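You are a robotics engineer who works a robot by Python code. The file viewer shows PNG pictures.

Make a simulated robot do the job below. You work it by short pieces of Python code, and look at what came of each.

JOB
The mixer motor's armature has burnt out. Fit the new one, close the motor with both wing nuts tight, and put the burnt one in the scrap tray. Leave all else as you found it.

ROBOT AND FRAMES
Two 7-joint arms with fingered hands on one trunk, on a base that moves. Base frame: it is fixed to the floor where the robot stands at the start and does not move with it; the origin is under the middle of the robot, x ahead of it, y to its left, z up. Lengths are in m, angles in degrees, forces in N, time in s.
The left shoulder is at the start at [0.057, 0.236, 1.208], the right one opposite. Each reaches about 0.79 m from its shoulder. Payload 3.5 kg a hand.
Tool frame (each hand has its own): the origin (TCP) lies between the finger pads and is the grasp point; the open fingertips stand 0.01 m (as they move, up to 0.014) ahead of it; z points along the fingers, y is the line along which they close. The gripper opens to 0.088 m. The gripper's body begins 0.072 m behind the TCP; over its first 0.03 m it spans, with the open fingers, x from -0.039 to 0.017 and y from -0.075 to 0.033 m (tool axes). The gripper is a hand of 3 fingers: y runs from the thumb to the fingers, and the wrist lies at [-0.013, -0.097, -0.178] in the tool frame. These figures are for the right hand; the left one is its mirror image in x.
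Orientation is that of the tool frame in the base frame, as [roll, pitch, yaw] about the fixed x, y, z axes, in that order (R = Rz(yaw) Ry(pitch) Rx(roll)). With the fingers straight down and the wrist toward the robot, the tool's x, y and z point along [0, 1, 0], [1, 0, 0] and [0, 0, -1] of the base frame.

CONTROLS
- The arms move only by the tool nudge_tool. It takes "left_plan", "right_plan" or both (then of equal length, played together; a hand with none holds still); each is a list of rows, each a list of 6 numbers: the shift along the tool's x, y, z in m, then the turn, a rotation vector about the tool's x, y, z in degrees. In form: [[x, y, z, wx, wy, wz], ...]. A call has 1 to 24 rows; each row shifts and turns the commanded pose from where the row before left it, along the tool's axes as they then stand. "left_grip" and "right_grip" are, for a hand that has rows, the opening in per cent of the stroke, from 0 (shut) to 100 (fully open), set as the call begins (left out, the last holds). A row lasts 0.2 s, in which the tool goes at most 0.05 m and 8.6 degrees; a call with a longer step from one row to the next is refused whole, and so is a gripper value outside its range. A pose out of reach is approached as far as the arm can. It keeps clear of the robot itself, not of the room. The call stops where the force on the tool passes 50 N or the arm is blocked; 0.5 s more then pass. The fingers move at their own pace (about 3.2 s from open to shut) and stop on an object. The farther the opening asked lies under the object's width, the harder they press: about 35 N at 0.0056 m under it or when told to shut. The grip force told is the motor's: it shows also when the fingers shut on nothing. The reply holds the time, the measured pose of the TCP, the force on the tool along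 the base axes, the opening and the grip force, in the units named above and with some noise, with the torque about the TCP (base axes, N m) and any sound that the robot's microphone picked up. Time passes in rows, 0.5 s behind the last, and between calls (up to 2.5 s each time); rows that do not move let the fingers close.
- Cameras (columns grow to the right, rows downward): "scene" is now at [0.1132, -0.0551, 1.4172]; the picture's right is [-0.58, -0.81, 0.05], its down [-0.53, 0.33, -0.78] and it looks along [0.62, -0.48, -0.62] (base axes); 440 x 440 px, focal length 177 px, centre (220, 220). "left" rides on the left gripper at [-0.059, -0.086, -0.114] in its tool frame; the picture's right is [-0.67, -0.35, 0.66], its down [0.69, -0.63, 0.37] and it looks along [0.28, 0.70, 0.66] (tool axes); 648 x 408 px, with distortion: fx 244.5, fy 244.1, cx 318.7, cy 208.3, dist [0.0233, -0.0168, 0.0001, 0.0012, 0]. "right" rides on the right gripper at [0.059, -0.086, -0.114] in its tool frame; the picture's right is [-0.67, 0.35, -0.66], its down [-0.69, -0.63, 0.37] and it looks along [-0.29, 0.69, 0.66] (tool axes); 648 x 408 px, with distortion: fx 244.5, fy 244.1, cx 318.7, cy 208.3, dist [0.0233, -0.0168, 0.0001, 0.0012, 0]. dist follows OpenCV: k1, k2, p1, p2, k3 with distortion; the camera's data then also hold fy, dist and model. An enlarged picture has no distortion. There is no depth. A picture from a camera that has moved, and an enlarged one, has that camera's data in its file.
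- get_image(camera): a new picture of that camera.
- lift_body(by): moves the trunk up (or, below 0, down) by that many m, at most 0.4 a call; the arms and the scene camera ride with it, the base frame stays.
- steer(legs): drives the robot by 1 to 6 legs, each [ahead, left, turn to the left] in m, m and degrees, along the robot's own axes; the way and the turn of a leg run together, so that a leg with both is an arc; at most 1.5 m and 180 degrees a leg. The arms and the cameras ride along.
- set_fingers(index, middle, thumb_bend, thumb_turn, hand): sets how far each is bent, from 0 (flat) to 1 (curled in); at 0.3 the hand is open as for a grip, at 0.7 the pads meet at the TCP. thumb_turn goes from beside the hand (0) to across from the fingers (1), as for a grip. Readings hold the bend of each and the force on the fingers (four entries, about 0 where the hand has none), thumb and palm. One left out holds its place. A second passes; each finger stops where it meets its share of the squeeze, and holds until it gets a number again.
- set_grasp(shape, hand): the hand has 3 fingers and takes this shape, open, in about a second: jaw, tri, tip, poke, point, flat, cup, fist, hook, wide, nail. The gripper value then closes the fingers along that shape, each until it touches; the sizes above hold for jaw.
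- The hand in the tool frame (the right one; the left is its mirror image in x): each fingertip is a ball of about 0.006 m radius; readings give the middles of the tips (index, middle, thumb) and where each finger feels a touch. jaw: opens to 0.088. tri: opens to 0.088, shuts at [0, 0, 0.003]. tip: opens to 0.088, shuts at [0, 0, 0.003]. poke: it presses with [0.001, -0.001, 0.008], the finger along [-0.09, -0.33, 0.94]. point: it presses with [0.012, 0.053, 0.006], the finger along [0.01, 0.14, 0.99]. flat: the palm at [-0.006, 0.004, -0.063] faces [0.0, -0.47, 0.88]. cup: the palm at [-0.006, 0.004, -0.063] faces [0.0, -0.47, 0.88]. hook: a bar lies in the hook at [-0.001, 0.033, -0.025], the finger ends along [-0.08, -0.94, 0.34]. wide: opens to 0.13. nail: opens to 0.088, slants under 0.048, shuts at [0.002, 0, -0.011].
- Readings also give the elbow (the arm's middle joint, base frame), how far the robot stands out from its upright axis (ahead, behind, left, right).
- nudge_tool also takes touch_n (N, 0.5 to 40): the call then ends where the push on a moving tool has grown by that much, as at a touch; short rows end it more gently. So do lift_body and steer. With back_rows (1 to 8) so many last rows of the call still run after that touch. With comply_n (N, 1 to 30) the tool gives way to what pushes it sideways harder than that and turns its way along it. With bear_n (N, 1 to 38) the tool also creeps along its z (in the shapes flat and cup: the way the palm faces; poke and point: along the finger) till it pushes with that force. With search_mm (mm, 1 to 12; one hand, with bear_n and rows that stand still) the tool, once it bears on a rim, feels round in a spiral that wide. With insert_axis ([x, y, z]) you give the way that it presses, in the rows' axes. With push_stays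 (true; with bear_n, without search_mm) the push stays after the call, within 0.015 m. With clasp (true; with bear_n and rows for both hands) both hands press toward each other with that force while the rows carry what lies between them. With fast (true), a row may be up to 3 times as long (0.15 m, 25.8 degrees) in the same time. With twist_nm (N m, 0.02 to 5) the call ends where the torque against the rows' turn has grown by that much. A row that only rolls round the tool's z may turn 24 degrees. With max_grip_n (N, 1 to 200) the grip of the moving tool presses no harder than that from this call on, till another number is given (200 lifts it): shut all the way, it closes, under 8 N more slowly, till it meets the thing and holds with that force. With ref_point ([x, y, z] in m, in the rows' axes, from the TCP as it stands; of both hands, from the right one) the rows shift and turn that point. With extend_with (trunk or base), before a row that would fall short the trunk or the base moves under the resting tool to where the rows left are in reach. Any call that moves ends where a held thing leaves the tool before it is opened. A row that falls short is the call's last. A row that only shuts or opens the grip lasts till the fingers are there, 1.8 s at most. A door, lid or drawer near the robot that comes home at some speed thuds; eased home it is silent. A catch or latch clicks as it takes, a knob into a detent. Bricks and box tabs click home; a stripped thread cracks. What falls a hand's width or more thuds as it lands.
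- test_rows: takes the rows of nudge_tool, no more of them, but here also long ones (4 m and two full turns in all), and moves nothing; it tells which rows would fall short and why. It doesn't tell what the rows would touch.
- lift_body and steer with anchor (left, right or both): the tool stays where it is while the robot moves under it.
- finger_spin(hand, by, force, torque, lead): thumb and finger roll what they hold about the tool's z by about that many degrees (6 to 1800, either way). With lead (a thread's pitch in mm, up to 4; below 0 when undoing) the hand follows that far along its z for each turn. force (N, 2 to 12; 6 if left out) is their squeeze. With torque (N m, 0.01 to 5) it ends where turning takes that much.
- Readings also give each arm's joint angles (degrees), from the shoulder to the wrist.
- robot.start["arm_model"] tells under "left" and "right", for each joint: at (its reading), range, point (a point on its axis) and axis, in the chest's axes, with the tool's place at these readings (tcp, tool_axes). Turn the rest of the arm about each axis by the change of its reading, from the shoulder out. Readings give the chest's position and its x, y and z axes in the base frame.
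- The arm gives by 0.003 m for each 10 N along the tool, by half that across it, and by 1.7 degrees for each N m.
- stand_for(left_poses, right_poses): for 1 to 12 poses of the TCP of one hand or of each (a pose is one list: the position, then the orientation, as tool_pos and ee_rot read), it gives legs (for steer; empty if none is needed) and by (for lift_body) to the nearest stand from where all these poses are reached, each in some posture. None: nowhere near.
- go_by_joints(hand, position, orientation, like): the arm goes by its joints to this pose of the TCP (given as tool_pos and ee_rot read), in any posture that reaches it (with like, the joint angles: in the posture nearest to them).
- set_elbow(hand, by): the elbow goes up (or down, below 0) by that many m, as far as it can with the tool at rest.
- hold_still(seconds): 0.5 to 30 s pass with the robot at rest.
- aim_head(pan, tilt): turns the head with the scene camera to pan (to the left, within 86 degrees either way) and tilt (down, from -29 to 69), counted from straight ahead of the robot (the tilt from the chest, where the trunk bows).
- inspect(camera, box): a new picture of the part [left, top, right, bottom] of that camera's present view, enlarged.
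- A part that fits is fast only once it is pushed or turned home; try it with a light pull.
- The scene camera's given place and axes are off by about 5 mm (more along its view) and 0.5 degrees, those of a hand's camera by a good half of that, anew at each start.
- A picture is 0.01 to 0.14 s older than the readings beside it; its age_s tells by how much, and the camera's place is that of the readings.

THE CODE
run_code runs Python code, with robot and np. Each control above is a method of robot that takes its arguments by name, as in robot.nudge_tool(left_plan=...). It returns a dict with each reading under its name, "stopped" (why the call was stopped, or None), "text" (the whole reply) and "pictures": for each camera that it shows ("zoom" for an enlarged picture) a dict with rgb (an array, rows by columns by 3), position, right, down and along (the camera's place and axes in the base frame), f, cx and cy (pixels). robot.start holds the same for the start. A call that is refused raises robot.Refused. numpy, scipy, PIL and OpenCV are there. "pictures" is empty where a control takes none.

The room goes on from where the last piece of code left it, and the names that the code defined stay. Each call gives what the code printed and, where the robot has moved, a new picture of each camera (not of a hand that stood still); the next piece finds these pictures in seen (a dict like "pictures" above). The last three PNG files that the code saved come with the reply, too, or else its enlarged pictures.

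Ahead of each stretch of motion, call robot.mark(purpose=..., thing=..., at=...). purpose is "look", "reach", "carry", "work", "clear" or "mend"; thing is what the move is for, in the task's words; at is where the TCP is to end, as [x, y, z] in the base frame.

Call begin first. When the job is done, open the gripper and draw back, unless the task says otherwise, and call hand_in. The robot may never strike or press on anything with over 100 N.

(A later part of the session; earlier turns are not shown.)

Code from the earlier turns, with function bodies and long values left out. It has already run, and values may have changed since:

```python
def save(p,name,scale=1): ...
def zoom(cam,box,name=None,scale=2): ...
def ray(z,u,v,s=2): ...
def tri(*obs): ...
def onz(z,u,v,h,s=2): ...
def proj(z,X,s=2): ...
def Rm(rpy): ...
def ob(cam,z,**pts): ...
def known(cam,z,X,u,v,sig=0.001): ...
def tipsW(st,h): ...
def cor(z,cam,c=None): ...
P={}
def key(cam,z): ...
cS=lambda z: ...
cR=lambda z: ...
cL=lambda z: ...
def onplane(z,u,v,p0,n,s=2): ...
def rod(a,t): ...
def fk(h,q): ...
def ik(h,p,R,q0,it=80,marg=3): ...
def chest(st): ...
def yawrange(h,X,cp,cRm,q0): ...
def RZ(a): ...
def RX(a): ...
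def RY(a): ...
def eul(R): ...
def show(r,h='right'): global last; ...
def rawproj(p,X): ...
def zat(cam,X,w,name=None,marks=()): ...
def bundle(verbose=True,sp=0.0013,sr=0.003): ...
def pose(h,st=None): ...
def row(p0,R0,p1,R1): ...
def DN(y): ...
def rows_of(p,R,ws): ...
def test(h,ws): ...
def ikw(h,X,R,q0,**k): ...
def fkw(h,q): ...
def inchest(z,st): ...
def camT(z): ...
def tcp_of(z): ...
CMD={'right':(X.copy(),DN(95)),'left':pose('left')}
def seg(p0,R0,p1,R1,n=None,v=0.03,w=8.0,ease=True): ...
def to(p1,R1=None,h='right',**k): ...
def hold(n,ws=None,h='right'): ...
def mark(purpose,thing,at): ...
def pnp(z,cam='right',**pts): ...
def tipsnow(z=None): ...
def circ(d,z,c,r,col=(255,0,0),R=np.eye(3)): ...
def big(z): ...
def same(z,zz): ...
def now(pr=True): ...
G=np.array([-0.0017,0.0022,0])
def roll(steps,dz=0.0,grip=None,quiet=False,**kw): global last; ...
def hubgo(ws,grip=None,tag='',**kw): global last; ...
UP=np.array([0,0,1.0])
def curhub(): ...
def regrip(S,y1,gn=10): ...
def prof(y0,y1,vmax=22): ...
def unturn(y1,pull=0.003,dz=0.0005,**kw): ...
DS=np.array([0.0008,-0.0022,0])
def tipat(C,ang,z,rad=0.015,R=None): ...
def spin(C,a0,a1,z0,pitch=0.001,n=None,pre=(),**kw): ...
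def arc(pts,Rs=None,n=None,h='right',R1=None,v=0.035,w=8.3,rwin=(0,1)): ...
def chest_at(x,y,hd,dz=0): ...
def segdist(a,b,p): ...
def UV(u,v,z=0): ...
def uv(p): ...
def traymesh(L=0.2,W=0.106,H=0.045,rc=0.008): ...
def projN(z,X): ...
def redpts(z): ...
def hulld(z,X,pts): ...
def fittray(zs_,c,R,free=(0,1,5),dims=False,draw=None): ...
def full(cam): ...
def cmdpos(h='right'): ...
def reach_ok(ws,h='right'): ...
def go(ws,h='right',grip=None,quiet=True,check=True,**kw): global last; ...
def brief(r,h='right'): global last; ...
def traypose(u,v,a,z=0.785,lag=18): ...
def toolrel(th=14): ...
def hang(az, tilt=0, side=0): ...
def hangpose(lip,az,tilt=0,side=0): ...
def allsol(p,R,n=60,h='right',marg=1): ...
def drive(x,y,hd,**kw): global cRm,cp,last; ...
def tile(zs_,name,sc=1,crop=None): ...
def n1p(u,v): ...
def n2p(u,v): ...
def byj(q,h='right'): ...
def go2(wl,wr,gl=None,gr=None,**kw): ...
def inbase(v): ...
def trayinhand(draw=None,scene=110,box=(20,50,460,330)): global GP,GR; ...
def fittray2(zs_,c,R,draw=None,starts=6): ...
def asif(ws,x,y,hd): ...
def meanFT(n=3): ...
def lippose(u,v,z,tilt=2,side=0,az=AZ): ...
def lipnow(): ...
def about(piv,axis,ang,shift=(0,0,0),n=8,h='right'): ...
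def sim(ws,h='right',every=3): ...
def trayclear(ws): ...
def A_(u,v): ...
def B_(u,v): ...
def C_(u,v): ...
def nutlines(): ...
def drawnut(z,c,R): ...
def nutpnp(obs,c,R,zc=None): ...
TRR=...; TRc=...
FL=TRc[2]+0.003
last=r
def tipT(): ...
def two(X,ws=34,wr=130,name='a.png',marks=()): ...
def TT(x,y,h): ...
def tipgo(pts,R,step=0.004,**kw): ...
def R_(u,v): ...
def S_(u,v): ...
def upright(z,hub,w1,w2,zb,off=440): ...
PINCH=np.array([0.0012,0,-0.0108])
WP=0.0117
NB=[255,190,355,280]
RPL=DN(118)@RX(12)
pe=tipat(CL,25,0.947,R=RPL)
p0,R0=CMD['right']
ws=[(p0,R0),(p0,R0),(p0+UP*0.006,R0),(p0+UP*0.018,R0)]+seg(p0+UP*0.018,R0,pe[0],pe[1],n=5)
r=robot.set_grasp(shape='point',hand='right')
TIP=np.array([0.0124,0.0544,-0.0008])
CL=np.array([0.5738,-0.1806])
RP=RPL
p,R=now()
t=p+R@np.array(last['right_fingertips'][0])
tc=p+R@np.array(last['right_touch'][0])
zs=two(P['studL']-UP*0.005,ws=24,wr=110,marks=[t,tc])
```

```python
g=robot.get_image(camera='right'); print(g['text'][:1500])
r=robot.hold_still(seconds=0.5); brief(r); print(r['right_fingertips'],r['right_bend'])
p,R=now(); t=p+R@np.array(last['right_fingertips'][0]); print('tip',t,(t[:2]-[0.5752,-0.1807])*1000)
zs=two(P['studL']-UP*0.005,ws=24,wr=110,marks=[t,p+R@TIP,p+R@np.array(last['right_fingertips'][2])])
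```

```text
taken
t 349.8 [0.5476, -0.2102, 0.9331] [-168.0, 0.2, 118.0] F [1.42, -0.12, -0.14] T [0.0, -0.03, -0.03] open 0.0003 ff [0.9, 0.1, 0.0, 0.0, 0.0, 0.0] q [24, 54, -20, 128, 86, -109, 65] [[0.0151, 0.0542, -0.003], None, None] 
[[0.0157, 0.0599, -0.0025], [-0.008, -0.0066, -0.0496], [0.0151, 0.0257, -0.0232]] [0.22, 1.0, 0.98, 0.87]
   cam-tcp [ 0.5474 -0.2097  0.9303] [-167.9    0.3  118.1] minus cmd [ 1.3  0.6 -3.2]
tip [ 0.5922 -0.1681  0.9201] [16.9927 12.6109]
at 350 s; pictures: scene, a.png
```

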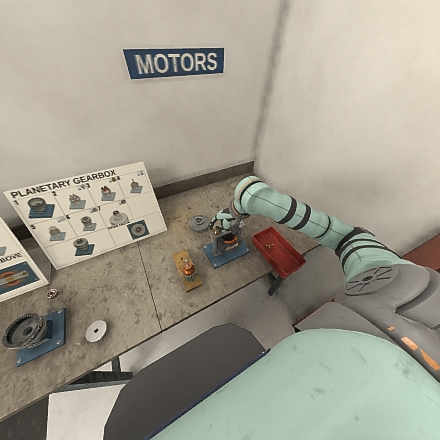

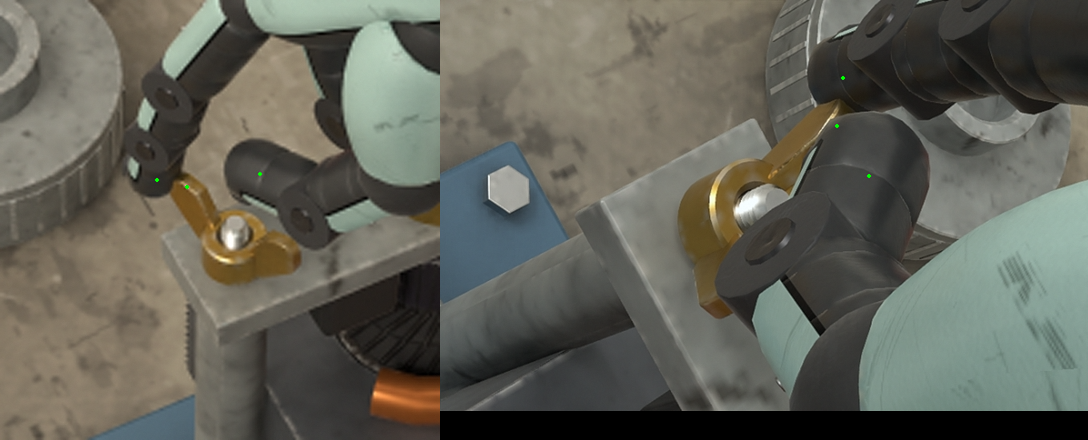

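```python
ws=[tipat(CL,a,0.9235,rad=0.0145) for a in list(range(410,520,30))+list(range(515,601,12))]
r=go(ws); print(r['right_fingertips'],r['right_bend'])
p,R=now(); t=p+R@np.array(last['right_fingertips'][0]); d=(t[:2]-[0.5752,-0.1807])*1000; print('tip',t,d,np.degrees(np.arctan2(d[1],d[0]))%360)
zs=two(P['studL']-UP*0.005,ws=24,wr=110,marks=[t])
```

```text
t 352.6 [0.5245, -0.23, 0.9331] [-168.0, 0.2, 118.3] F [-2.4, 1.6, 1.1] T [0.05, -0.02, 0.1] open 0.0806 ff [2.1, 0.0, 0.0, 0.1, 0.0, 0.1] q [18, 58, -16, 132, 86, -107, 63] [[0.0097, 0.057, -0.0023], None, None] 
[[0.0114, 0.0506, 0.0009], [-0.008, -0.0066, -0.0496], [0.0151, 0.0257, -0.0232]] [0.31, 1.0, 0.98, 0.87]
   cam-tcp [ 0.5258 -0.2285  0.9304] [-168.     0.1  118.3] minus cmd [ 0.8  0.6 -3.7]
tip [ 0.5638 -0.1951  0.9189] [-11.4119 -14.3595] 231.5249773342944
at 353 s; pictures: scene, right, a.png
```

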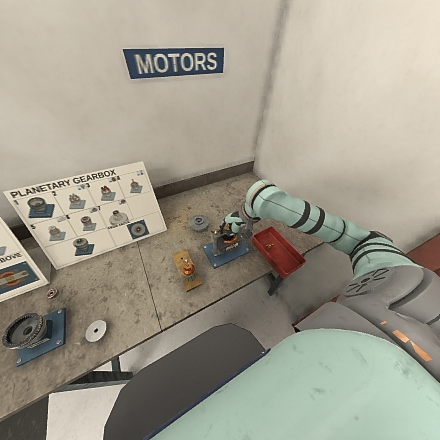

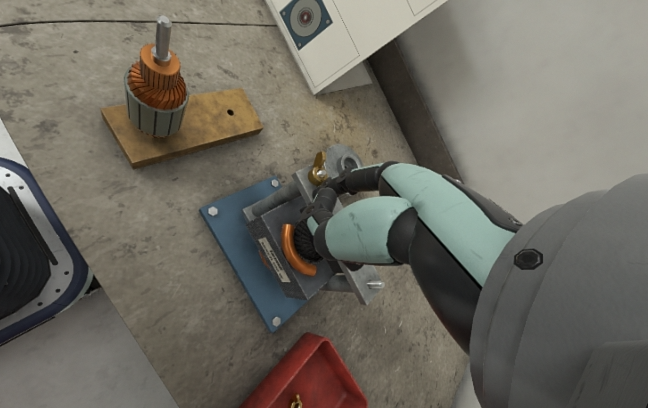

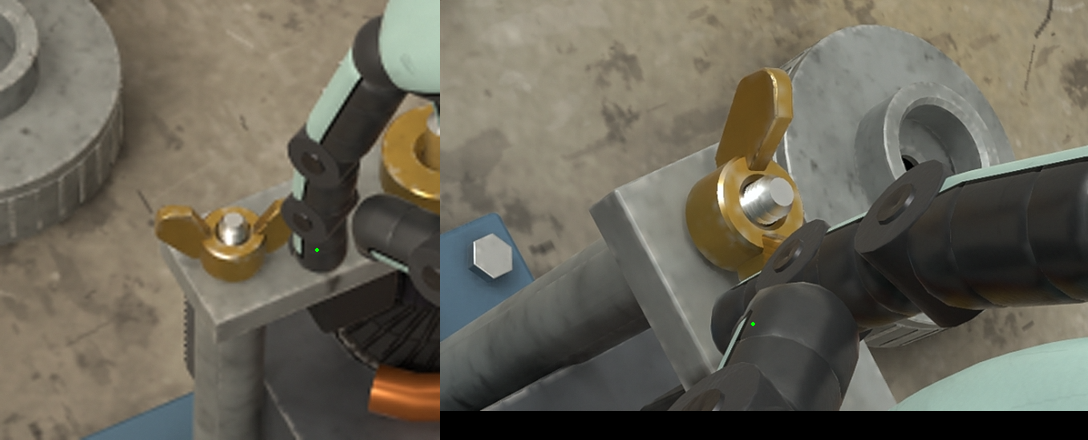

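```python
w=onz(zs[1],768-440,75,0.9268,1); d=w[:2]-[0.5752,-0.1807]; print(w,np.degrees(np.arctan2(d[1],d[0])),np.linalg.norm(d))
w=onz(zs[0],176,211,0.9268,1); st=onz(zs[0],232,220,0.921,1); d=w[:2]-st[:2]; print(w,st,np.degrees(np.arctan2(d[1],d[0])),np.linalg.norm(d))
print(DS)
SL=np.array([0.5742,-0.1803,0.9200]); Y0=78
mark('reach','second wing nut',SL-DN(Y0)@G)
p0,R0=CMD['right']
ws=arc([p0+UP*0.03+np.array([-0.003,0.002,0]),SL-DN(Y0)@G+UP*0.035],R1=DN(Y0),rwin=(0.15,1))
sim(ws)
r=go(ws)
r=robot.set_grasp(shape='jaw',hand='right'); brief(r)
now()
zs=two(P['studL']-UP*0.005,ws=24,wr=110)
```

```text
[ 0.5749 -0.1656  0.9268] 91.22275873391636 0.015135123579538248
[ 0.5771 -0.1679  0.9268] [ 0.5754 -0.1799  0.921 ] 81.76722788702631 0.012120903996743431
[ 0.0008 -0.0022  0.    ]
    2 True [  25.   63.  -20.  136.   86. -108.   80.] [ 0.26 -0.54  1.07]
    5 True [  37.   58.  -36.  134.   77. -121.  114.] [ 0.31 -0.52  1.07]
    7 True [  42.   55.  -43.  131.   77. -129.  130.] [ 0.33 -0.5   1.08]
t 354.9 [0.5738, -0.1786, 0.9547] [-180.0, 0.0, 78.0] F [0.1, 0.2, -0.3] T [0.0, -0.01, 0.03] open 0.0 ff [0.1, 0.0, 0.0, 0.0, 0.0, 0.1] q [37, 50, -36, 132, 77, -136, 128]  
t 355.8 [0.574, -0.1786, 0.9546] [-180.0, 0.0, 78.1] F [-0.2, 0.4, 0.0] T [0.0, 0.04, 0.01] open 0.0802 ff [0.0, 0.0, 0.1, 0.0, 0.0, 0.1] q [37, 50, -36, 132, 77, -136, 128]  
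   cam-tcp [ 0.5748 -0.1792  0.9536] [180.    0.2  78.1] minus cmd [ 2.4 -1.  -1.4]
at 356 s; pictures: scene, right, a.png
```

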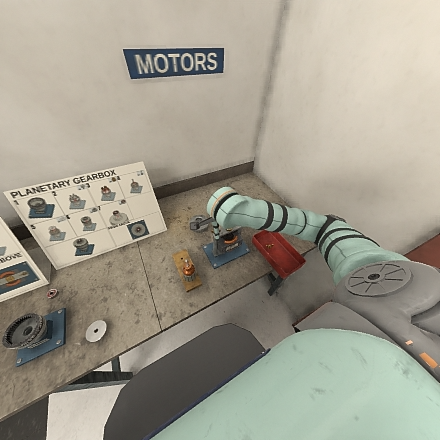

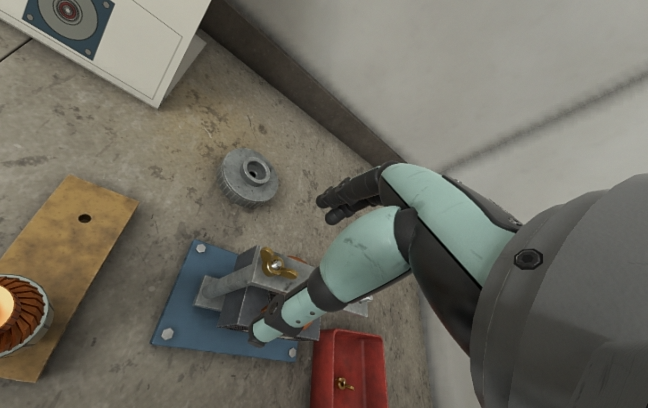

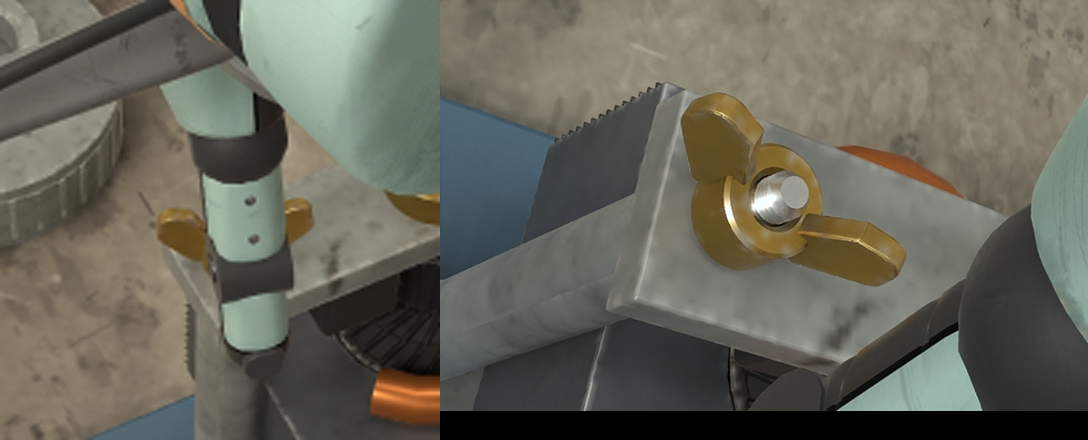

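```python
print(upright(zs[1],(772,202),(722,101),(865,232),0.9066))
SL=np.array([0.5738,-0.1800,0.9198])
S0,y0=curhub()
r=hubgo([(S0+(SL-S0)*t,79) for t in (0.08,0.22,0.4,0.58,0.74,0.87,0.96,1.0)],grip=26,tag='down')
p,R=now(); print('hub true',p+R@G)
assert not r['stopped'] and max(r['right_finger forces'])<3
r=hubgo([(SL,79)]*2,grip=0,max_grip_n=12,tag='shut'); print(r.get('right_touch'),r['right_fingertips'])
mark('work','second wing nut',SL-DN(268)@G)
DS0=DS.copy(); DS=np.array([0.0015,-0.0015,0])
r=unturn(268,pull=0); print(r['right_joint angles'],r['right_fingertips'])
p,R=now(); print('hub true',p+R@G)
zs=two(P['studL']-UP*0.005,ws=24,wr=110)
```

```text
nut [ 0.5776 -0.1818  0.9066] wing mid [ 0.577  -0.1772  0.9268] yaw 76.7
(array([ 0.5776, -0.1818,  0.9066]), np.float64(76.71970025211516))
down t 357.9 hub [ 0.5747 -0.1821  0.9197] yaw 79.1 F [0.3, -0.1, 0.0] Tz 0.01 open 0.0228 ff [0.0, 0.1, 0.0, 0.0, 0.0, 0.0] 
   cam-tcp [ 0.5739 -0.1792  0.9174] [-179.9    0.3   79. ] minus cmd [ 2.  -1.3 -2.4]
hub true [ 0.5758 -0.1813  0.9174]
shut t 359.6 hub [ 0.5742 -0.1821  0.9192] yaw 79.1 F [0.71, 0.3, 0.22] Tz 0.01 open 0.0065 ff [6.5, 2.2, 0.1, 0.0, 7.7, 0.1] 
[[0.0036, 0.0074, 0.0041], [-0.0057, 0.007, 0.0035], [0.0002, -0.0039, 0.0026]] [[0.005, 0.0103, 0.0046], [-0.0098, 0.0101, 0.003], [0.0001, -0.0094, 0.0024]]
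turn t 362.6 hub [ 0.5757 -0.1829  0.9193] yaw 268.3 F [-3.8, 3.6, -0.5] Tz 0.0 open 0.0057 ff [8.9, 8.2, 0.0, 0.0, 8.9, 0.0] 
     [[0.0032, 0.0066, 0.0038], [-0.0072, 0.0084, 0.005], [-0.0014, -0.0023, 0.0019]]
[63.2, 47.7, -58.2, 80.2, 158.1, -139.9, -69.8] [[0.005, 0.0103, 0.0046], [-0.0094, 0.0109, 0.0029], [-0.0017, -0.0077, 0.0025]]
   cam-tcp [ 0.5777 -0.1844  0.9175] [179.7   0.2 -91.7] minus cmd [ 0.3 -1.1 -2.8]
hub true [ 0.5756 -0.1826  0.9175]
at 363 s; pictures: scene, right, a.png
```

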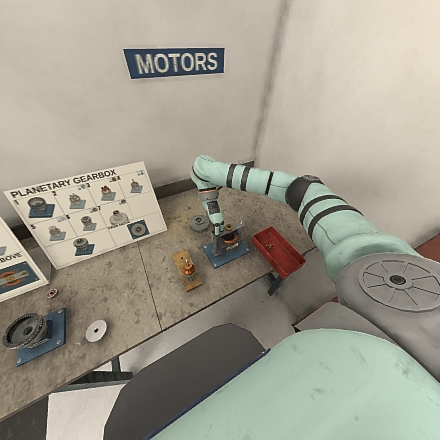

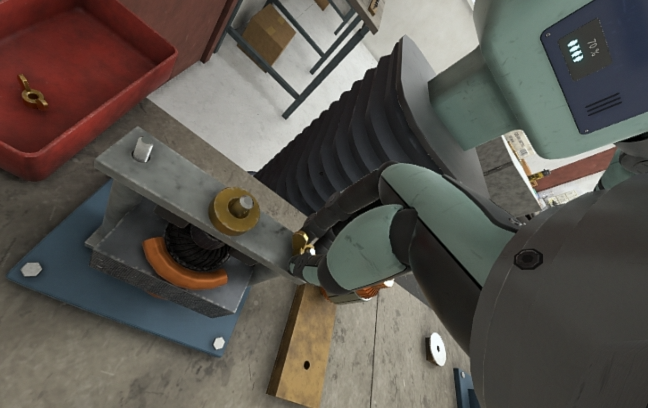

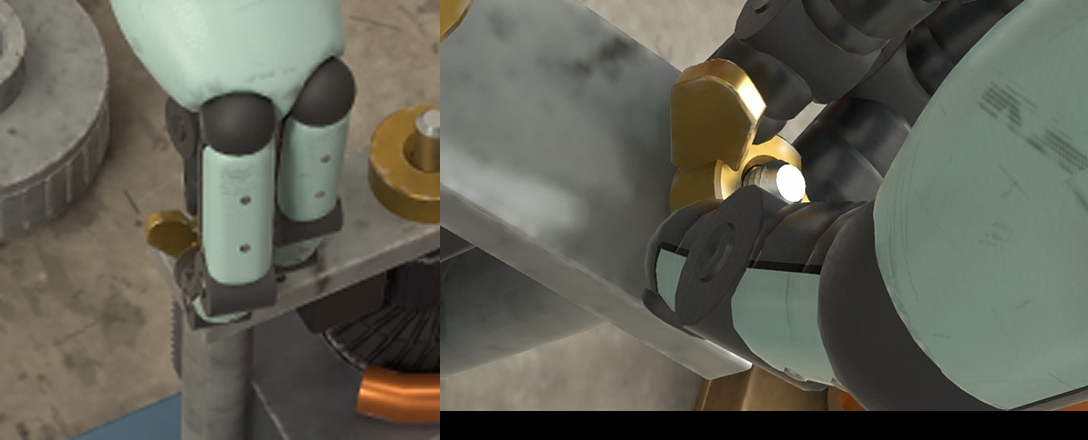

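```python
DS=np.array([0.0005,-0.0006,0]); ims=[]; nst=1
for i in range(3):
    SL=SL+UP*0.0005
    r=regrip(SL,80,gn=12); print('   q',r['right_joint angles'])
    r=unturn(266,pull=0); print('   q',r['right_joint angles']); nst+=1
    ims.append(zat('right',P['studL']-UP*0.005,110))
    if r['stopped'] or r['right_joint angles'][1]>72: break
tile(ims,'a.png',crop=400)
```

```text
back t 367.8 hub [ 0.5745 -0.181   0.9207] yaw 80.0 F [0.0, 0.0, 0.1] Tz -0.01 open 0.0244 ff [0.0, 0.0, 0.0, 0.1, 0.0, 0.0] 
shut t 369.5 hub [ 0.5748 -0.181   0.921 ] yaw 80.1 F [0.53, -0.09, 0.06] Tz 0.05 open 0.0076 ff [4.8, 5.0, 0.0, 0.1, 6.5, 0.0] 
     [[0.003, 0.0079, 0.0027], [-0.0069, 0.0063, 0.0044], [-0.0004, -0.0054, 0.0016]]
   q [44.9, 59.2, -53.5, 130.0, 67.4, -115.5, 127.6]
turn t 372.5 hub [ 0.5762 -0.1819  0.9194] yaw 266.4 F [-2.2, 4.2, 2.6] Tz -0.06 open 0.0055 ff [5.7, 9.6, 0.1, 0.0, 10.1, 0.1] 
     [[0.0042, 0.0064, 0.0033], [-0.0085, 0.0061, 0.0034], [-0.0021, -0.0037, 0.002]]
   q [67.5, 50.3, -66.0, 80.9, 156.7, -130.1, -76.1]
back t 377.6 hub [ 0.5737 -0.1812  0.9204] yaw 80.1 F [0.4, 0.8, -0.4] Tz -0.03 open 0.0229 ff [0.0, 0.0, 0.1, 0.0, 0.0, 0.1] 
shut t 379.0 hub [ 0.5738 -0.1815  0.9203] yaw 80.1 F [0.89, 0.01, 0.35] Tz -0.01 open 0.0071 ff [5.5, 3.5, 0.0, 0.0, 6.7, 0.0] 
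     [[0.0029, 0.0076, 0.0028], [-0.006, 0.0063, 0.0037], [-0.0002, -0.0055, 0.0017]]
   q [52.5, 63.3, -62.9, 130.5, 67.2, -109.8, 131.1]
turn t 382.0 hub [ 0.5746 -0.1818  0.92  ] yaw 266.5 F [-0.8, 4.8, 0.3] Tz -0.03 open 0.0062 ff [7.8, 10.6, 0.1, 0.0, 9.5, 0.0] 
     [[0.0026, 0.0063, 0.004], [-0.0071, 0.0071, 0.003], [0.0, -0.0041, 0.002]]
   q [71.2, 51.5, -72.2, 80.9, 157.1, -124.6, -81.1]
back t 387.8 hub [ 0.5745 -0.1827  0.9189] yaw 79.8 F [-0.2, -0.1, 0.3] Tz -0.02 open 0.0225 ff [0.0, 0.0, 0.1, 0.0, 0.0, 0.0] 
shut t 389.4 hub [ 0.5769 -0.1817  0.9189] yaw 79.7 F [1.14, 0.34, 0.25] Tz -0.01 open 0.0058 ff [7.9, 2.7, 0.0, 0.1, 8.7, 0.0] 
     [[0.0043, 0.0049, 0.0042], [-0.0062, 0.0051, 0.0038], [-0.0002, -0.0062, 0.0018]]
   q [60.4, 65.4, -72.2, 130.1, 67.0, -104.7, 134.2]
turn t 392.2 hub [ 0.5735 -0.1819  0.919 ] yaw 265.6 F [-3.6, 2.5, 0.4] Tz -0.03 open 0.0056 ff [9.8, 7.9, 0.0, 0.0, 8.5, 0.0] 
     [[0.0048, 0.0065, 0.0038], [-0.0066, 0.0063, 0.0026], [-0.001, -0.0054, 0.0017]]
   q [74.6, 52.7, -78.2, 81.3, 157.1, -118.8, -85.4]
at 392 s; pictures: scene, a.png
```

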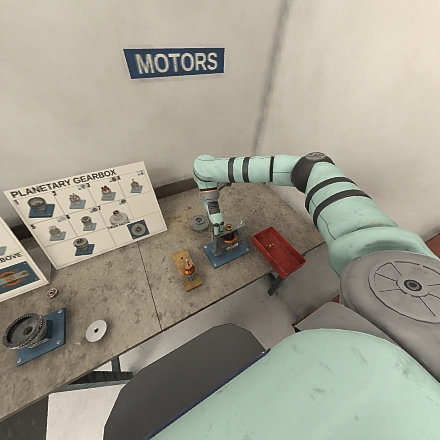

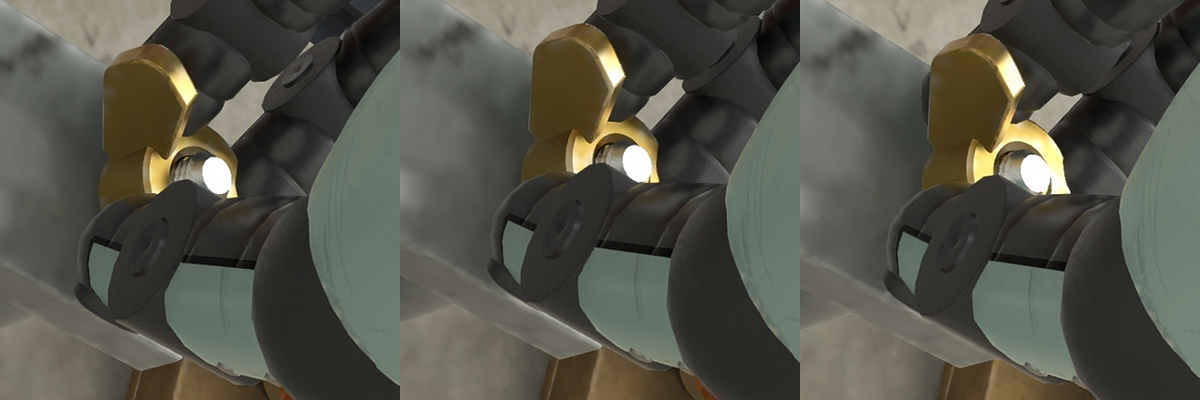

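```python
HL=np.array([0.5755,-0.1808])
def hubtrue():
    p,R=now(False); return p+R@G
print(hubtrue(),curhub())
ims=[]
off=hubtrue()-curhub()[0]; off[:2]=[0.0017,-0.0012]
for i in range(3):
    zb=0.9065+0.0005*nst
    tgt=np.r_[HL,zb+0.0112]
    r=regrip(tgt-off,80,gn=12); off=hubtrue()-curhub()[0]; print('   q',r['right_joint angles'],'true',hubtrue(),'off',off)
    DS=np.array([0.0,0.0006,0])
    r=unturn(266,pull=0.002 if i==2 else 0); print('   q',r['right_joint angles'],hubtrue()); nst+=1
    off[2]=(hubtrue()-curhub()[0])[2] if i<2 else off[2]
    ims.append(zat('right',P['studL']-UP*0.005,110))
    if r['stopped'] or r['right_joint angles'][1]>72: break
tile(ims,'a.png',crop=400)
```

```text
[ 0.5739 -0.182   0.919 ] (array([ 0.5743, -0.1806,  0.9218]), 266.0)
back t 397.9 hub [ 0.5745 -0.1816  0.9188] yaw 80.1 F [0.1, 0.3, -0.1] Tz -0.02 open 0.0225 ff [0.0, 0.0, 0.0, 0.0, 0.1, 0.0] 
shut t 399.6 hub [ 0.5745 -0.1813  0.9186] yaw 80.1 F [0.14, 0.1, -0.11] Tz -0.03 open 0.0066 ff [5.7, 4.1, 0.0, 0.0, 8.1, 0.0] 
     [[0.0026, 0.0089, 0.0026], [-0.0062, 0.0074, 0.0032], [0.0002, -0.0036, 0.002]]
   q [68.8, 66.9, -82.2, 130.8, 66.2, -100.1, 137.3] true [ 0.5748 -0.1808  0.9176] off [ 0.001  -0.0012 -0.0049]
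turn t 402.5 hub [ 0.5746 -0.1809  0.9176] yaw 266.1 F [2.1, -2.4, 0.2] Tz -0.01 open 0.0063 ff [8.0, 8.0, 0.0, 0.0, 11.9, 0.1] 
     [[0.003, 0.0085, 0.0024], [-0.0056, 0.0074, 0.0032], [-0.0015, -0.0038, 0.0037]]
   q [77.7, 52.7, -82.8, 81.2, 158.2, -116.1, -88.0] [ 0.5761 -0.1808  0.9184]
back t 407.3 hub [ 0.5747 -0.1802  0.9194] yaw 79.9 F [-0.1, -0.3, -0.5] Tz -0.01 open 0.0231 ff [0.0, 0.0, 0.1, 0.0, 0.0, 0.0] 
shut t 409.3 hub [ 0.5744 -0.1803  0.9191] yaw 79.9 F [-0.34, -0.2, 0.23] Tz -0.03 open 0.0075 ff [3.8, 4.2, 0.1, 0.0, 7.3, 0.0] 
     [[0.0034, 0.0051, 0.0026], [-0.0056, 0.0056, 0.0034], [-0.0002, -0.0053, 0.0027]]
   q [72.9, 67.1, -86.6, 130.5, 66.1, -97.8, 138.5] true [ 0.5766 -0.1819  0.92  ] off [ 0.0021 -0.0023 -0.0048]
turn t 412.3 hub [ 0.5756 -0.1796  0.9204] yaw 266.0 F [-3.2, -2.1, 0.1] Tz -0.05 open 0.0074 ff [8.7, 6.8, 0.1, 0.0, 9.5, 0.1] 
     [[0.0044, 0.0067, 0.0033], [-0.0062, 0.0067, 0.003], [0.0005, -0.0041, 0.0025]]
   q [80.4, 53.0, -87.2, 80.9, 159.7, -113.2, -91.2] [ 0.5762 -0.1805  0.9199]
back t 417.2 hub [ 0.5748 -0.1812  0.922 ] yaw 80.0 F [0.2, -0.2, 0.5] Tz 0.0 open 0.024 ff [0.0, 0.1, 0.0, 0.0, 0.0, 0.0] 
shut t 419.0 hub [ 0.5752 -0.181   0.922 ] yaw 80.0 F [0.72, 0.05, 0.23] Tz 0.02 open 0.0072 ff [5.6, 2.6, 0.1, 0.1, 7.1, 0.0] 
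     [[0.0035, 0.0051, 0.003], [-0.0073, 0.0082, 0.003], [0.0, -0.0054, 0.0018]]
   q [80.2, 67.1, -94.5, 130.9, 65.9, -94.3, 141.2] true [ 0.5759 -0.1788  0.9211] off [ 0.0025 -0.0003 -0.005 ]
turn t 422.6 hub [ 0.5746 -0.1807  0.9237] yaw 265.9 F [-0.32, -5.34, -0.65] Tz 0.02 open 0.0067 ff [10.0, 2.5, 0.0, 0.1, 10.1, 0.0] 
     [[0.0037, 0.0059, 0.0029], [-0.0073, 0.0068, 0.0014], [-0.0002, -0.0048, 0.0018]]
   q [84.8, 53.3, -93.8, 81.9, 160.8, -108.6, -94.6] [ 0.5742 -0.182   0.9217]
at 423 s; pictures: scene, right, a.png
```

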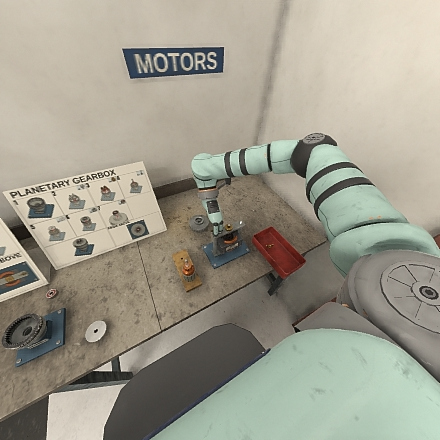

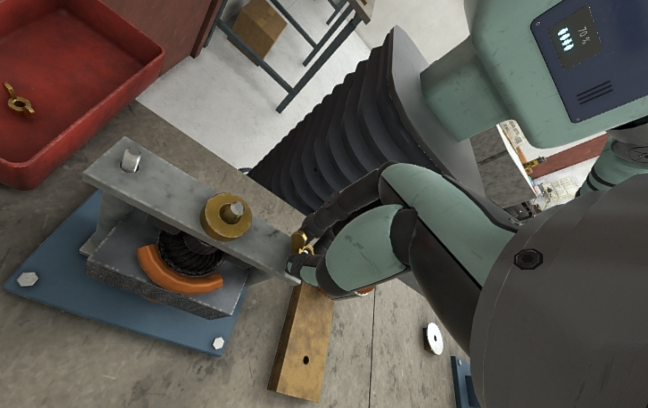

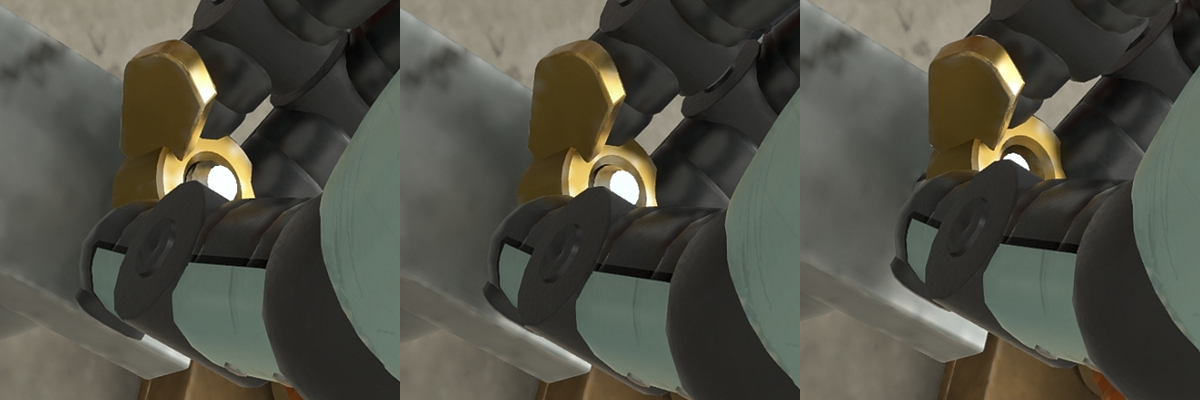

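```python
S0,y0=curhub()
print(WP,PINCH)
Rw=DN(80)
def wingpose(hub,zb,yaw,out=0.0015):
    R=DN(yaw); w=np.r_[np.array(hub[:2])-(0.0117+out)*R[:2,0],zb+0.0135]
    return w-R@PINCH,R
pL,_=wingpose(HL,0.9102,80); print(pL)
mark('reach','second wing nut',pL)
S1=S0-UP*0.002+np.array([0,-0.0007,0]); H=S1[2]+0.03; top=np.r_[(pL+Rw@G)[:2],H]
ys=prof(y0,80)
ws=[(S1,y0),(S1,y0),(S1,y0),(S1+UP*0.008,y0),(np.r_[S1[:2],H-0.004],y0)]+[(np.r_[S1[:2]+(top-S1)[:2]*0.5,H],ys[0])]+[(np.r_[S1[:2]+(top-S1)[:2]*0.5,H],y) for y in ys[1:-1]]+[(top,80)]
r=hubgo(ws,grip=26,tag='back'); print(r['right_joint angles'],r['right_elbow'])
r=robot.set_elbow(hand='right',by=float(1.0-r['right_elbow'][2])); brief(r); print(r['right_elbow'])
r=robot.set_grasp(shape='nail',hand='right'); brief(r)
CMD['right']=(pose('right')[0],Rw)
now()
zs=two(P['studL']-UP*0.003,ws=24,wr=110)
```

```text
0.0117 [ 0.0012  0.     -0.0108]
[ 0.573  -0.195   0.9129]
back t 426.4 hub [ 0.5763 -0.1989  0.952 ] yaw 80.2 F [0.2, -0.1, -0.3] Tz -0.02 open 0.0244 ff [0.1, 0.0, 0.0, 0.1, 0.1, 0.0] 
[87.3, 73.2, -98.5, 133.8, 67.9, -89.3, 137.6] [0.438, -0.4516, 1.2542]
t 428.3 [0.5749, -0.1966, 0.9515] [-179.9, -0.1, 80.2] F [-0.2, 0.3, -0.1] T [-0.02, 0.04, 0.01] open 0.0244 ff [0.0, 0.0, 0.0, 0.0, 0.1, 0.0] q [28, 42, -24, 132, 72, -137, 114]  
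[0.3609, -0.4226, 0.9981]
t 429.2 [0.5749, -0.1964, 0.9515] [-180.0, -0.1, 80.2] F [0.7, -0.2, -0.3] T [0.0, 0.01, -0.02] open 0.0806 ff [0.0, 0.0, 0.0, 0.0, 0.0, 0.0] q [28, 42, -24, 132, 72, -137, 114]  
   cam-tcp [ 0.5756 -0.1959  0.9498] [-179.9   -0.1   80.3] minus cmd [ 0.7  0.5 -1.7]
at 432 s; pictures: scene, right, a.png
```

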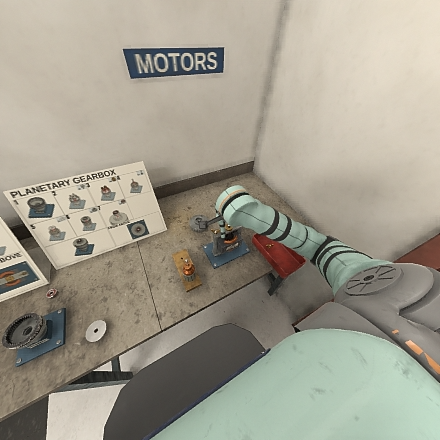

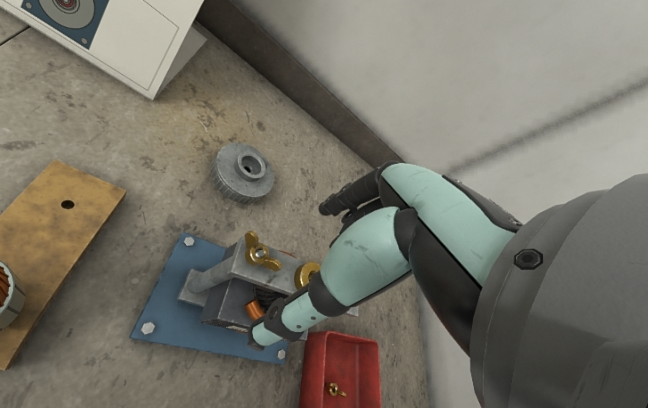

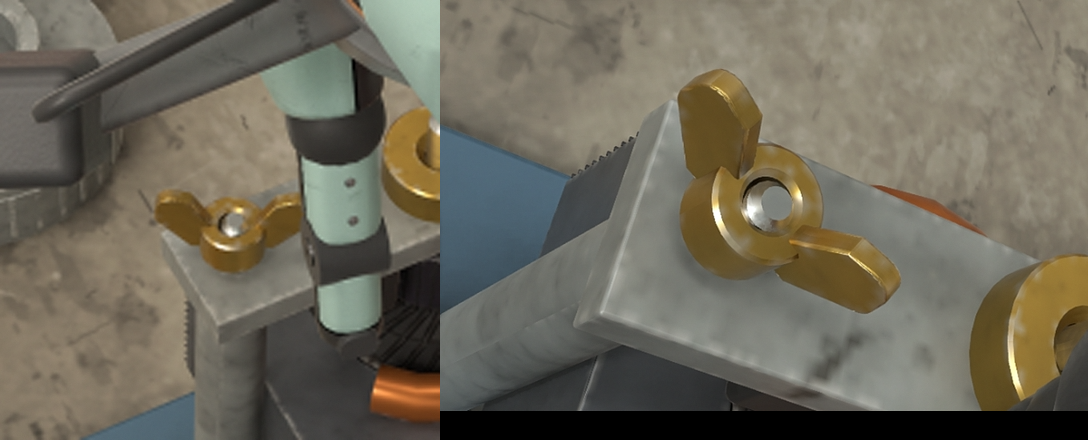

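```python
c,yw=upright(zs[1],(768,203),(722,76),(860,243),0.9102)
print(onz(zs[1],776-440,203,0.921,1))
pL,Rw=wingpose(c,0.9102,yw+1)
offs=np.array([0.0008,0.0005,-0.0019])
r=go(seg(*CMD['right'],pL-offs,Rw,n=10)+hold(1,[(pL-offs,Rw)]),grip=20); print(r['right_fingertips'])
p,R=now(); print('err',(p-pL)*1000)
zs=two(P['studL']-UP*0.003,ws=24,wr=130)
```

```text
nut [ 0.5766 -0.1803  0.9102] wing mid [ 0.5762 -0.1763  0.9304] yaw 69.8
[ 0.5757 -0.1801  0.921 ]
t 436.5 [0.5709, -0.1953, 0.9152] [-179.7, 0.0, 71.0] F [0.5, -0.6, 0.2] T [-0.03, 0.01, 0.02] open 0.0174 ff [0.1, 0.0, 0.0, 0.0, 0.1, 0.0] q [25, 38, -28, 129, 65, -140, 123]  
[[0.002, 0.0152, -0.0103], [-0.0069, -0.0027, -0.0401], [0.0021, -0.0159, -0.0109]]
   cam-tcp [ 0.5722 -0.1948  0.9134] [-179.8    0.    71.1] minus cmd [ 1.1 -0.4 -1.4]
err [ 0.3288 -0.8988  0.4599]
at 437 s; pictures: scene, right, a.png
```

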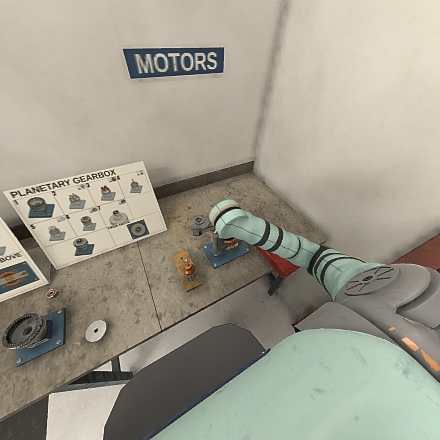

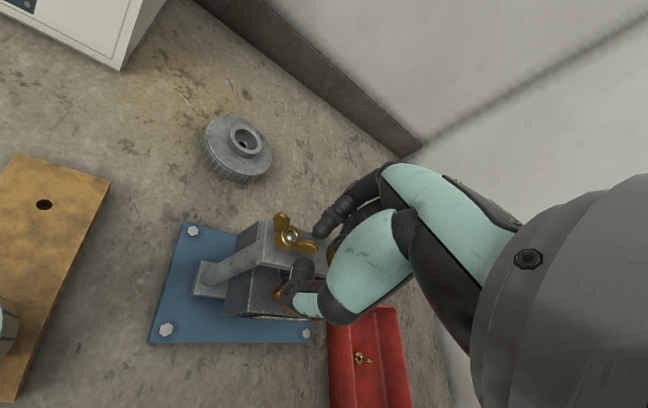

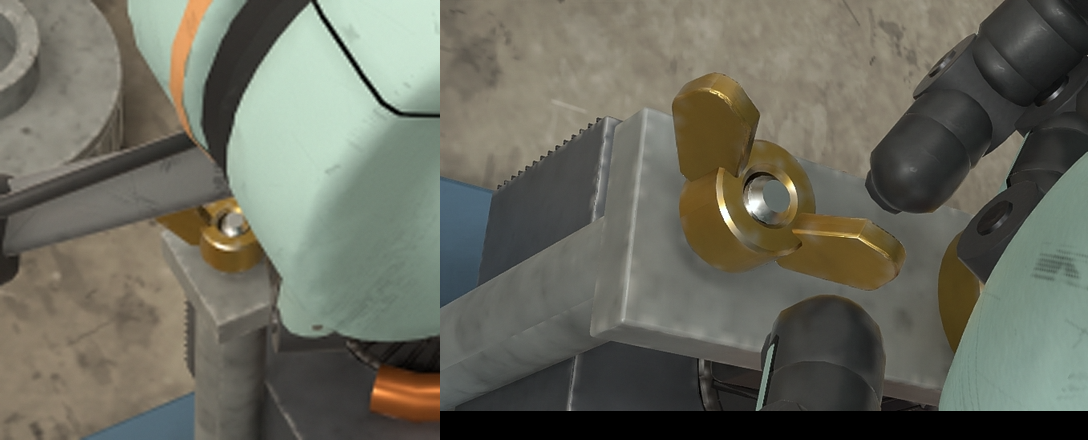

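```python
r=go(hold(8),grip=0,max_grip_n=6); print(r['right_fingertips'])
z1=zoom('right',NB); now()
if min(r['right_finger forces'][0],r['right_finger forces'][4])<3:
    r=go(hold(4)); z1=zoom('right',NB)
N2=np.r_[TRc[:2]+(TRR@np.array([-0.018,0.006,0]))[:2],FL]; p2,R2=wingpose(N2,FL,90)
mark('carry','second wing nut',p2)
p0=CMD['right'][0]
r=go([(p0+UP*0.001*i,Rw) for i in (1,2,3,4,5)]+[(p0+UP*0.005,Rw)]*2,touch_n=4)
z2=zoom('right',NB); now()
tile([z1,z2],'a.png')
```

```text
t 439.3 [0.5711, -0.1956, 0.9154] [-179.7, 0.0, 71.0] F [0.49, -0.46, 0.03] T [-0.03, 0.02, -0.05] open 0.0001 ff [5.2, 0.1, 0.0, 0.0, 4.0, 0.0] q [25, 38, -28, 129, 65, -140, 123] [[0.0042, -0.0004, -0.009], None, [0.0022, -0.004, -0.012]] 
[[0.0036, 0.004, -0.0114], [-0.0072, -0.0021, -0.0495], [0.0013, -0.008, -0.012]]
   cam-tcp [ 0.5724 -0.1951  0.9136] [-179.8    0.    71. ] minus cmd [ 1.3 -0.7 -1.2]
t 440.9 [0.5705, -0.1951, 0.9196] [-179.8, 0.0, 71.0] F [1.01, -0.51, -0.61] T [-0.02, 0.0, 0.03] open 0.0001 ff [5.1, 0.0, 0.0, 0.0, 4.6, 0.0] q [25, 38, -27, 129, 66, -142, 124] [[0.0031, 0.0004, -0.0094], None, [0.0021, -0.0039, -0.0108]] 
   cam-tcp [ 0.5718 -0.1939  0.9184] [-179.8    0.1   70.9] minus cmd [ 0.7  0.4 -1.4]
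at 441 s; pictures: scene, right, a.png
```

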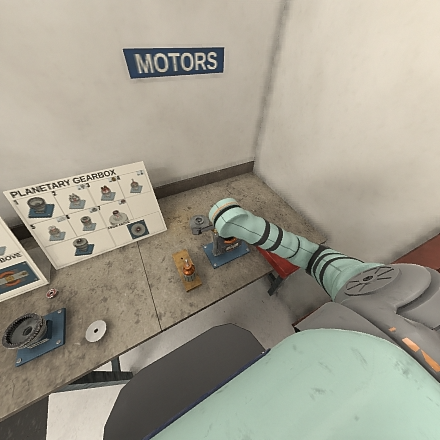

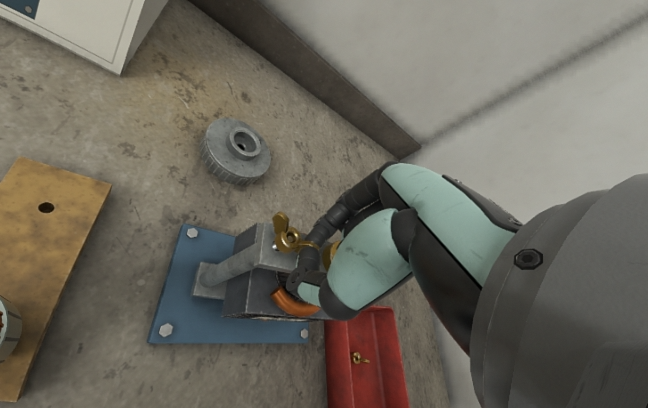

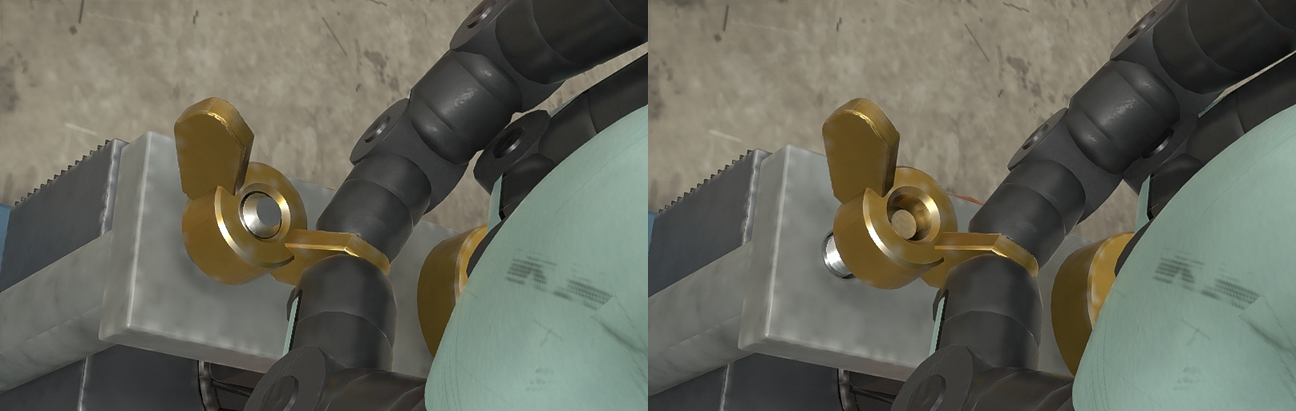

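```python
p0=CMD['right'][0]
r=go([(p0+UP*d,Rw) for d in (0.002,0.004,0.007,0.011)],touch_n=4)
z1=zoom('right',NB)
assert not r['stopped'] and r['right_finger forces'][0]>3
cp,cRm=chest(last)
ws=arc([p0+UP*0.035,(0.585,-0.33,0.95),(0.535,-0.425,0.87),p2+UP*0.05,p2+UP*0.009],R1=R2,v=0.024)
print(len(ws),p2); sim(ws,every=6)
r=go(ws)
z2=zoom('right',NB); p,R=now(); print((p-p2)*1000)
tile([z1,z2],'a.png')
```

```text
t 442.2 [0.5701, -0.1943, 0.9316] [-179.7, 0.1, 71.0] F [-0.4, -0.1, 0.3] T [0.02, -0.02, 0.01] open 0.0001 ff [5.0, 0.0, 0.0, 0.0, 4.9, 0.0] q [26, 37, -26, 130, 70, -146, 126] [[0.0028, -0.0004, -0.0097], None, [0.0018, -0.0042, -0.0105]] 
22 [ 0.4845 -0.4346  0.7653]
    5 True [  22.   57.  -20.  132.   71. -122.  111.] [ 0.26 -0.53  1.05]
    11 True [ -7.  68.  -1. 126.  60. -81.  76.] [ 0.14 -0.57  1.09]
    17 True [-28.  62.   4. 120.  48. -54.  53.] [ 0.05 -0.55  1.08]
    21 True [-26.  58.  -2. 113.  43. -45.  45.] [ 0.05 -0.54  1.06]
t 447.1 [0.4832, -0.4348, 0.7752] [179.9, 0.1, 89.7] F [-0.1, -0.5, -0.6] T [-0.02, -0.01, -0.05] open 0.0001 ff [4.9, 0.1, 0.0, 0.0, 4.9, 0.0] q [-26, 44, 8, 114, 48, -55, 32] [[0.003, -0.0018, -0.0106], None, [0.0021, -0.0043, -0.0101]] 
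   cam-tcp [ 0.4846 -0.4359  0.7732] [180.    0.3  89.7] minus cmd [ 0.1 -1.3 -1.1]
[ 0.0754 -1.2999  7.8539]
at 447 s; pictures: scene, right, a.png
```

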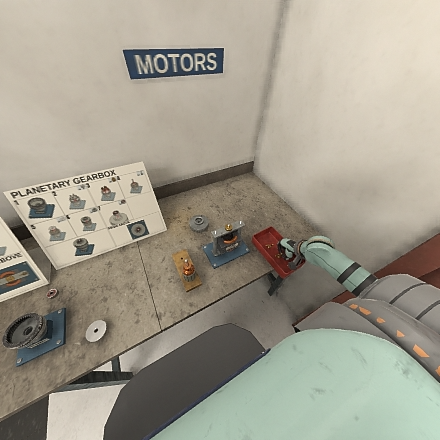

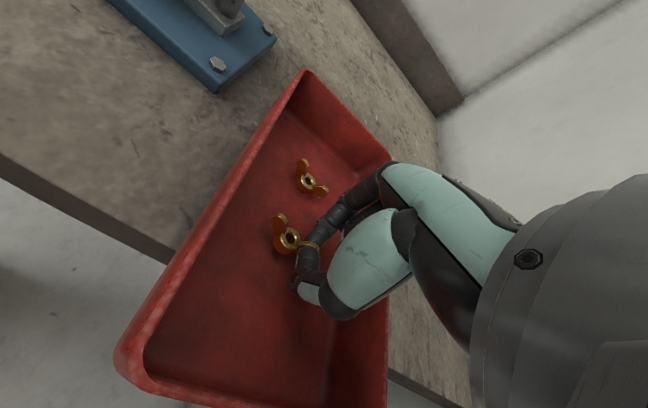

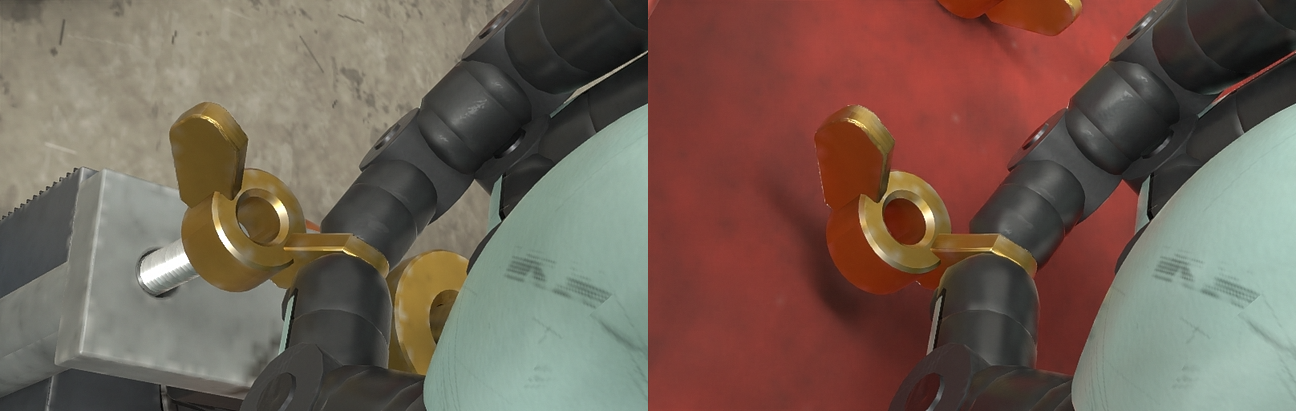

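```python
p0=CMD['right'][0]
r=go([(p0-UP*d,R2) for d in (0.003,0.0055,0.007,0.0082,0.0082)],touch_n=3)
z1=zoom('right',NB); pw2=CMD['right'][0].copy(); pw2t=now()[0]
mark('clear','second wing nut',pw2+UP*0.04)
r=go(hold(4)+[(pw2+UP*0.004,R2),(pw2+UP*0.016,R2),(pw2+UP*0.04,R2)],grip=24)
zN2=cor(zat('right',N2+UP*0.01,90),'right')
tile([z1,zN2],'a.png')
zb=cor(zat('scene',P['shaft']-UP*0.04,56,'b.png'),'scene')
zc=cor(zat('scene',P['newtop']-UP*0.07,56,'c.png'),'scene')
```

```text
t 448.3 [0.485, -0.4363, 0.767] [179.9, 0.1, 89.7] F [0.2, -0.4, -0.1] T [0.0, 0.0, -0.02] open 0.0001 ff [4.9, 0.1, 0.0, 0.0, 5.0, 0.1] q [-25, 43, 7, 112, 48, -54, 30] [[0.0021, -0.0009, -0.0105], None, [0.0024, -0.0042, -0.0096]] 
   cam-tcp [ 0.4842 -0.4345  0.766 ] [179.9   0.1  89.7] minus cmd [-0.3  0.1 -0.1]
t 451.1 [0.4827, -0.4359, 0.8062] [179.9, 0.2, 90.1] F [-0.1, -0.3, 0.4] T [0.0, 0.01, 0.0] open 0.0213 ff [0.1, 0.0, 0.1, 0.1, 0.1, 0.1] q [-27, 47, 11, 118, 52, -59, 34]
at 451 s; pictures: scene, right, a.png, b.png, c.png
```

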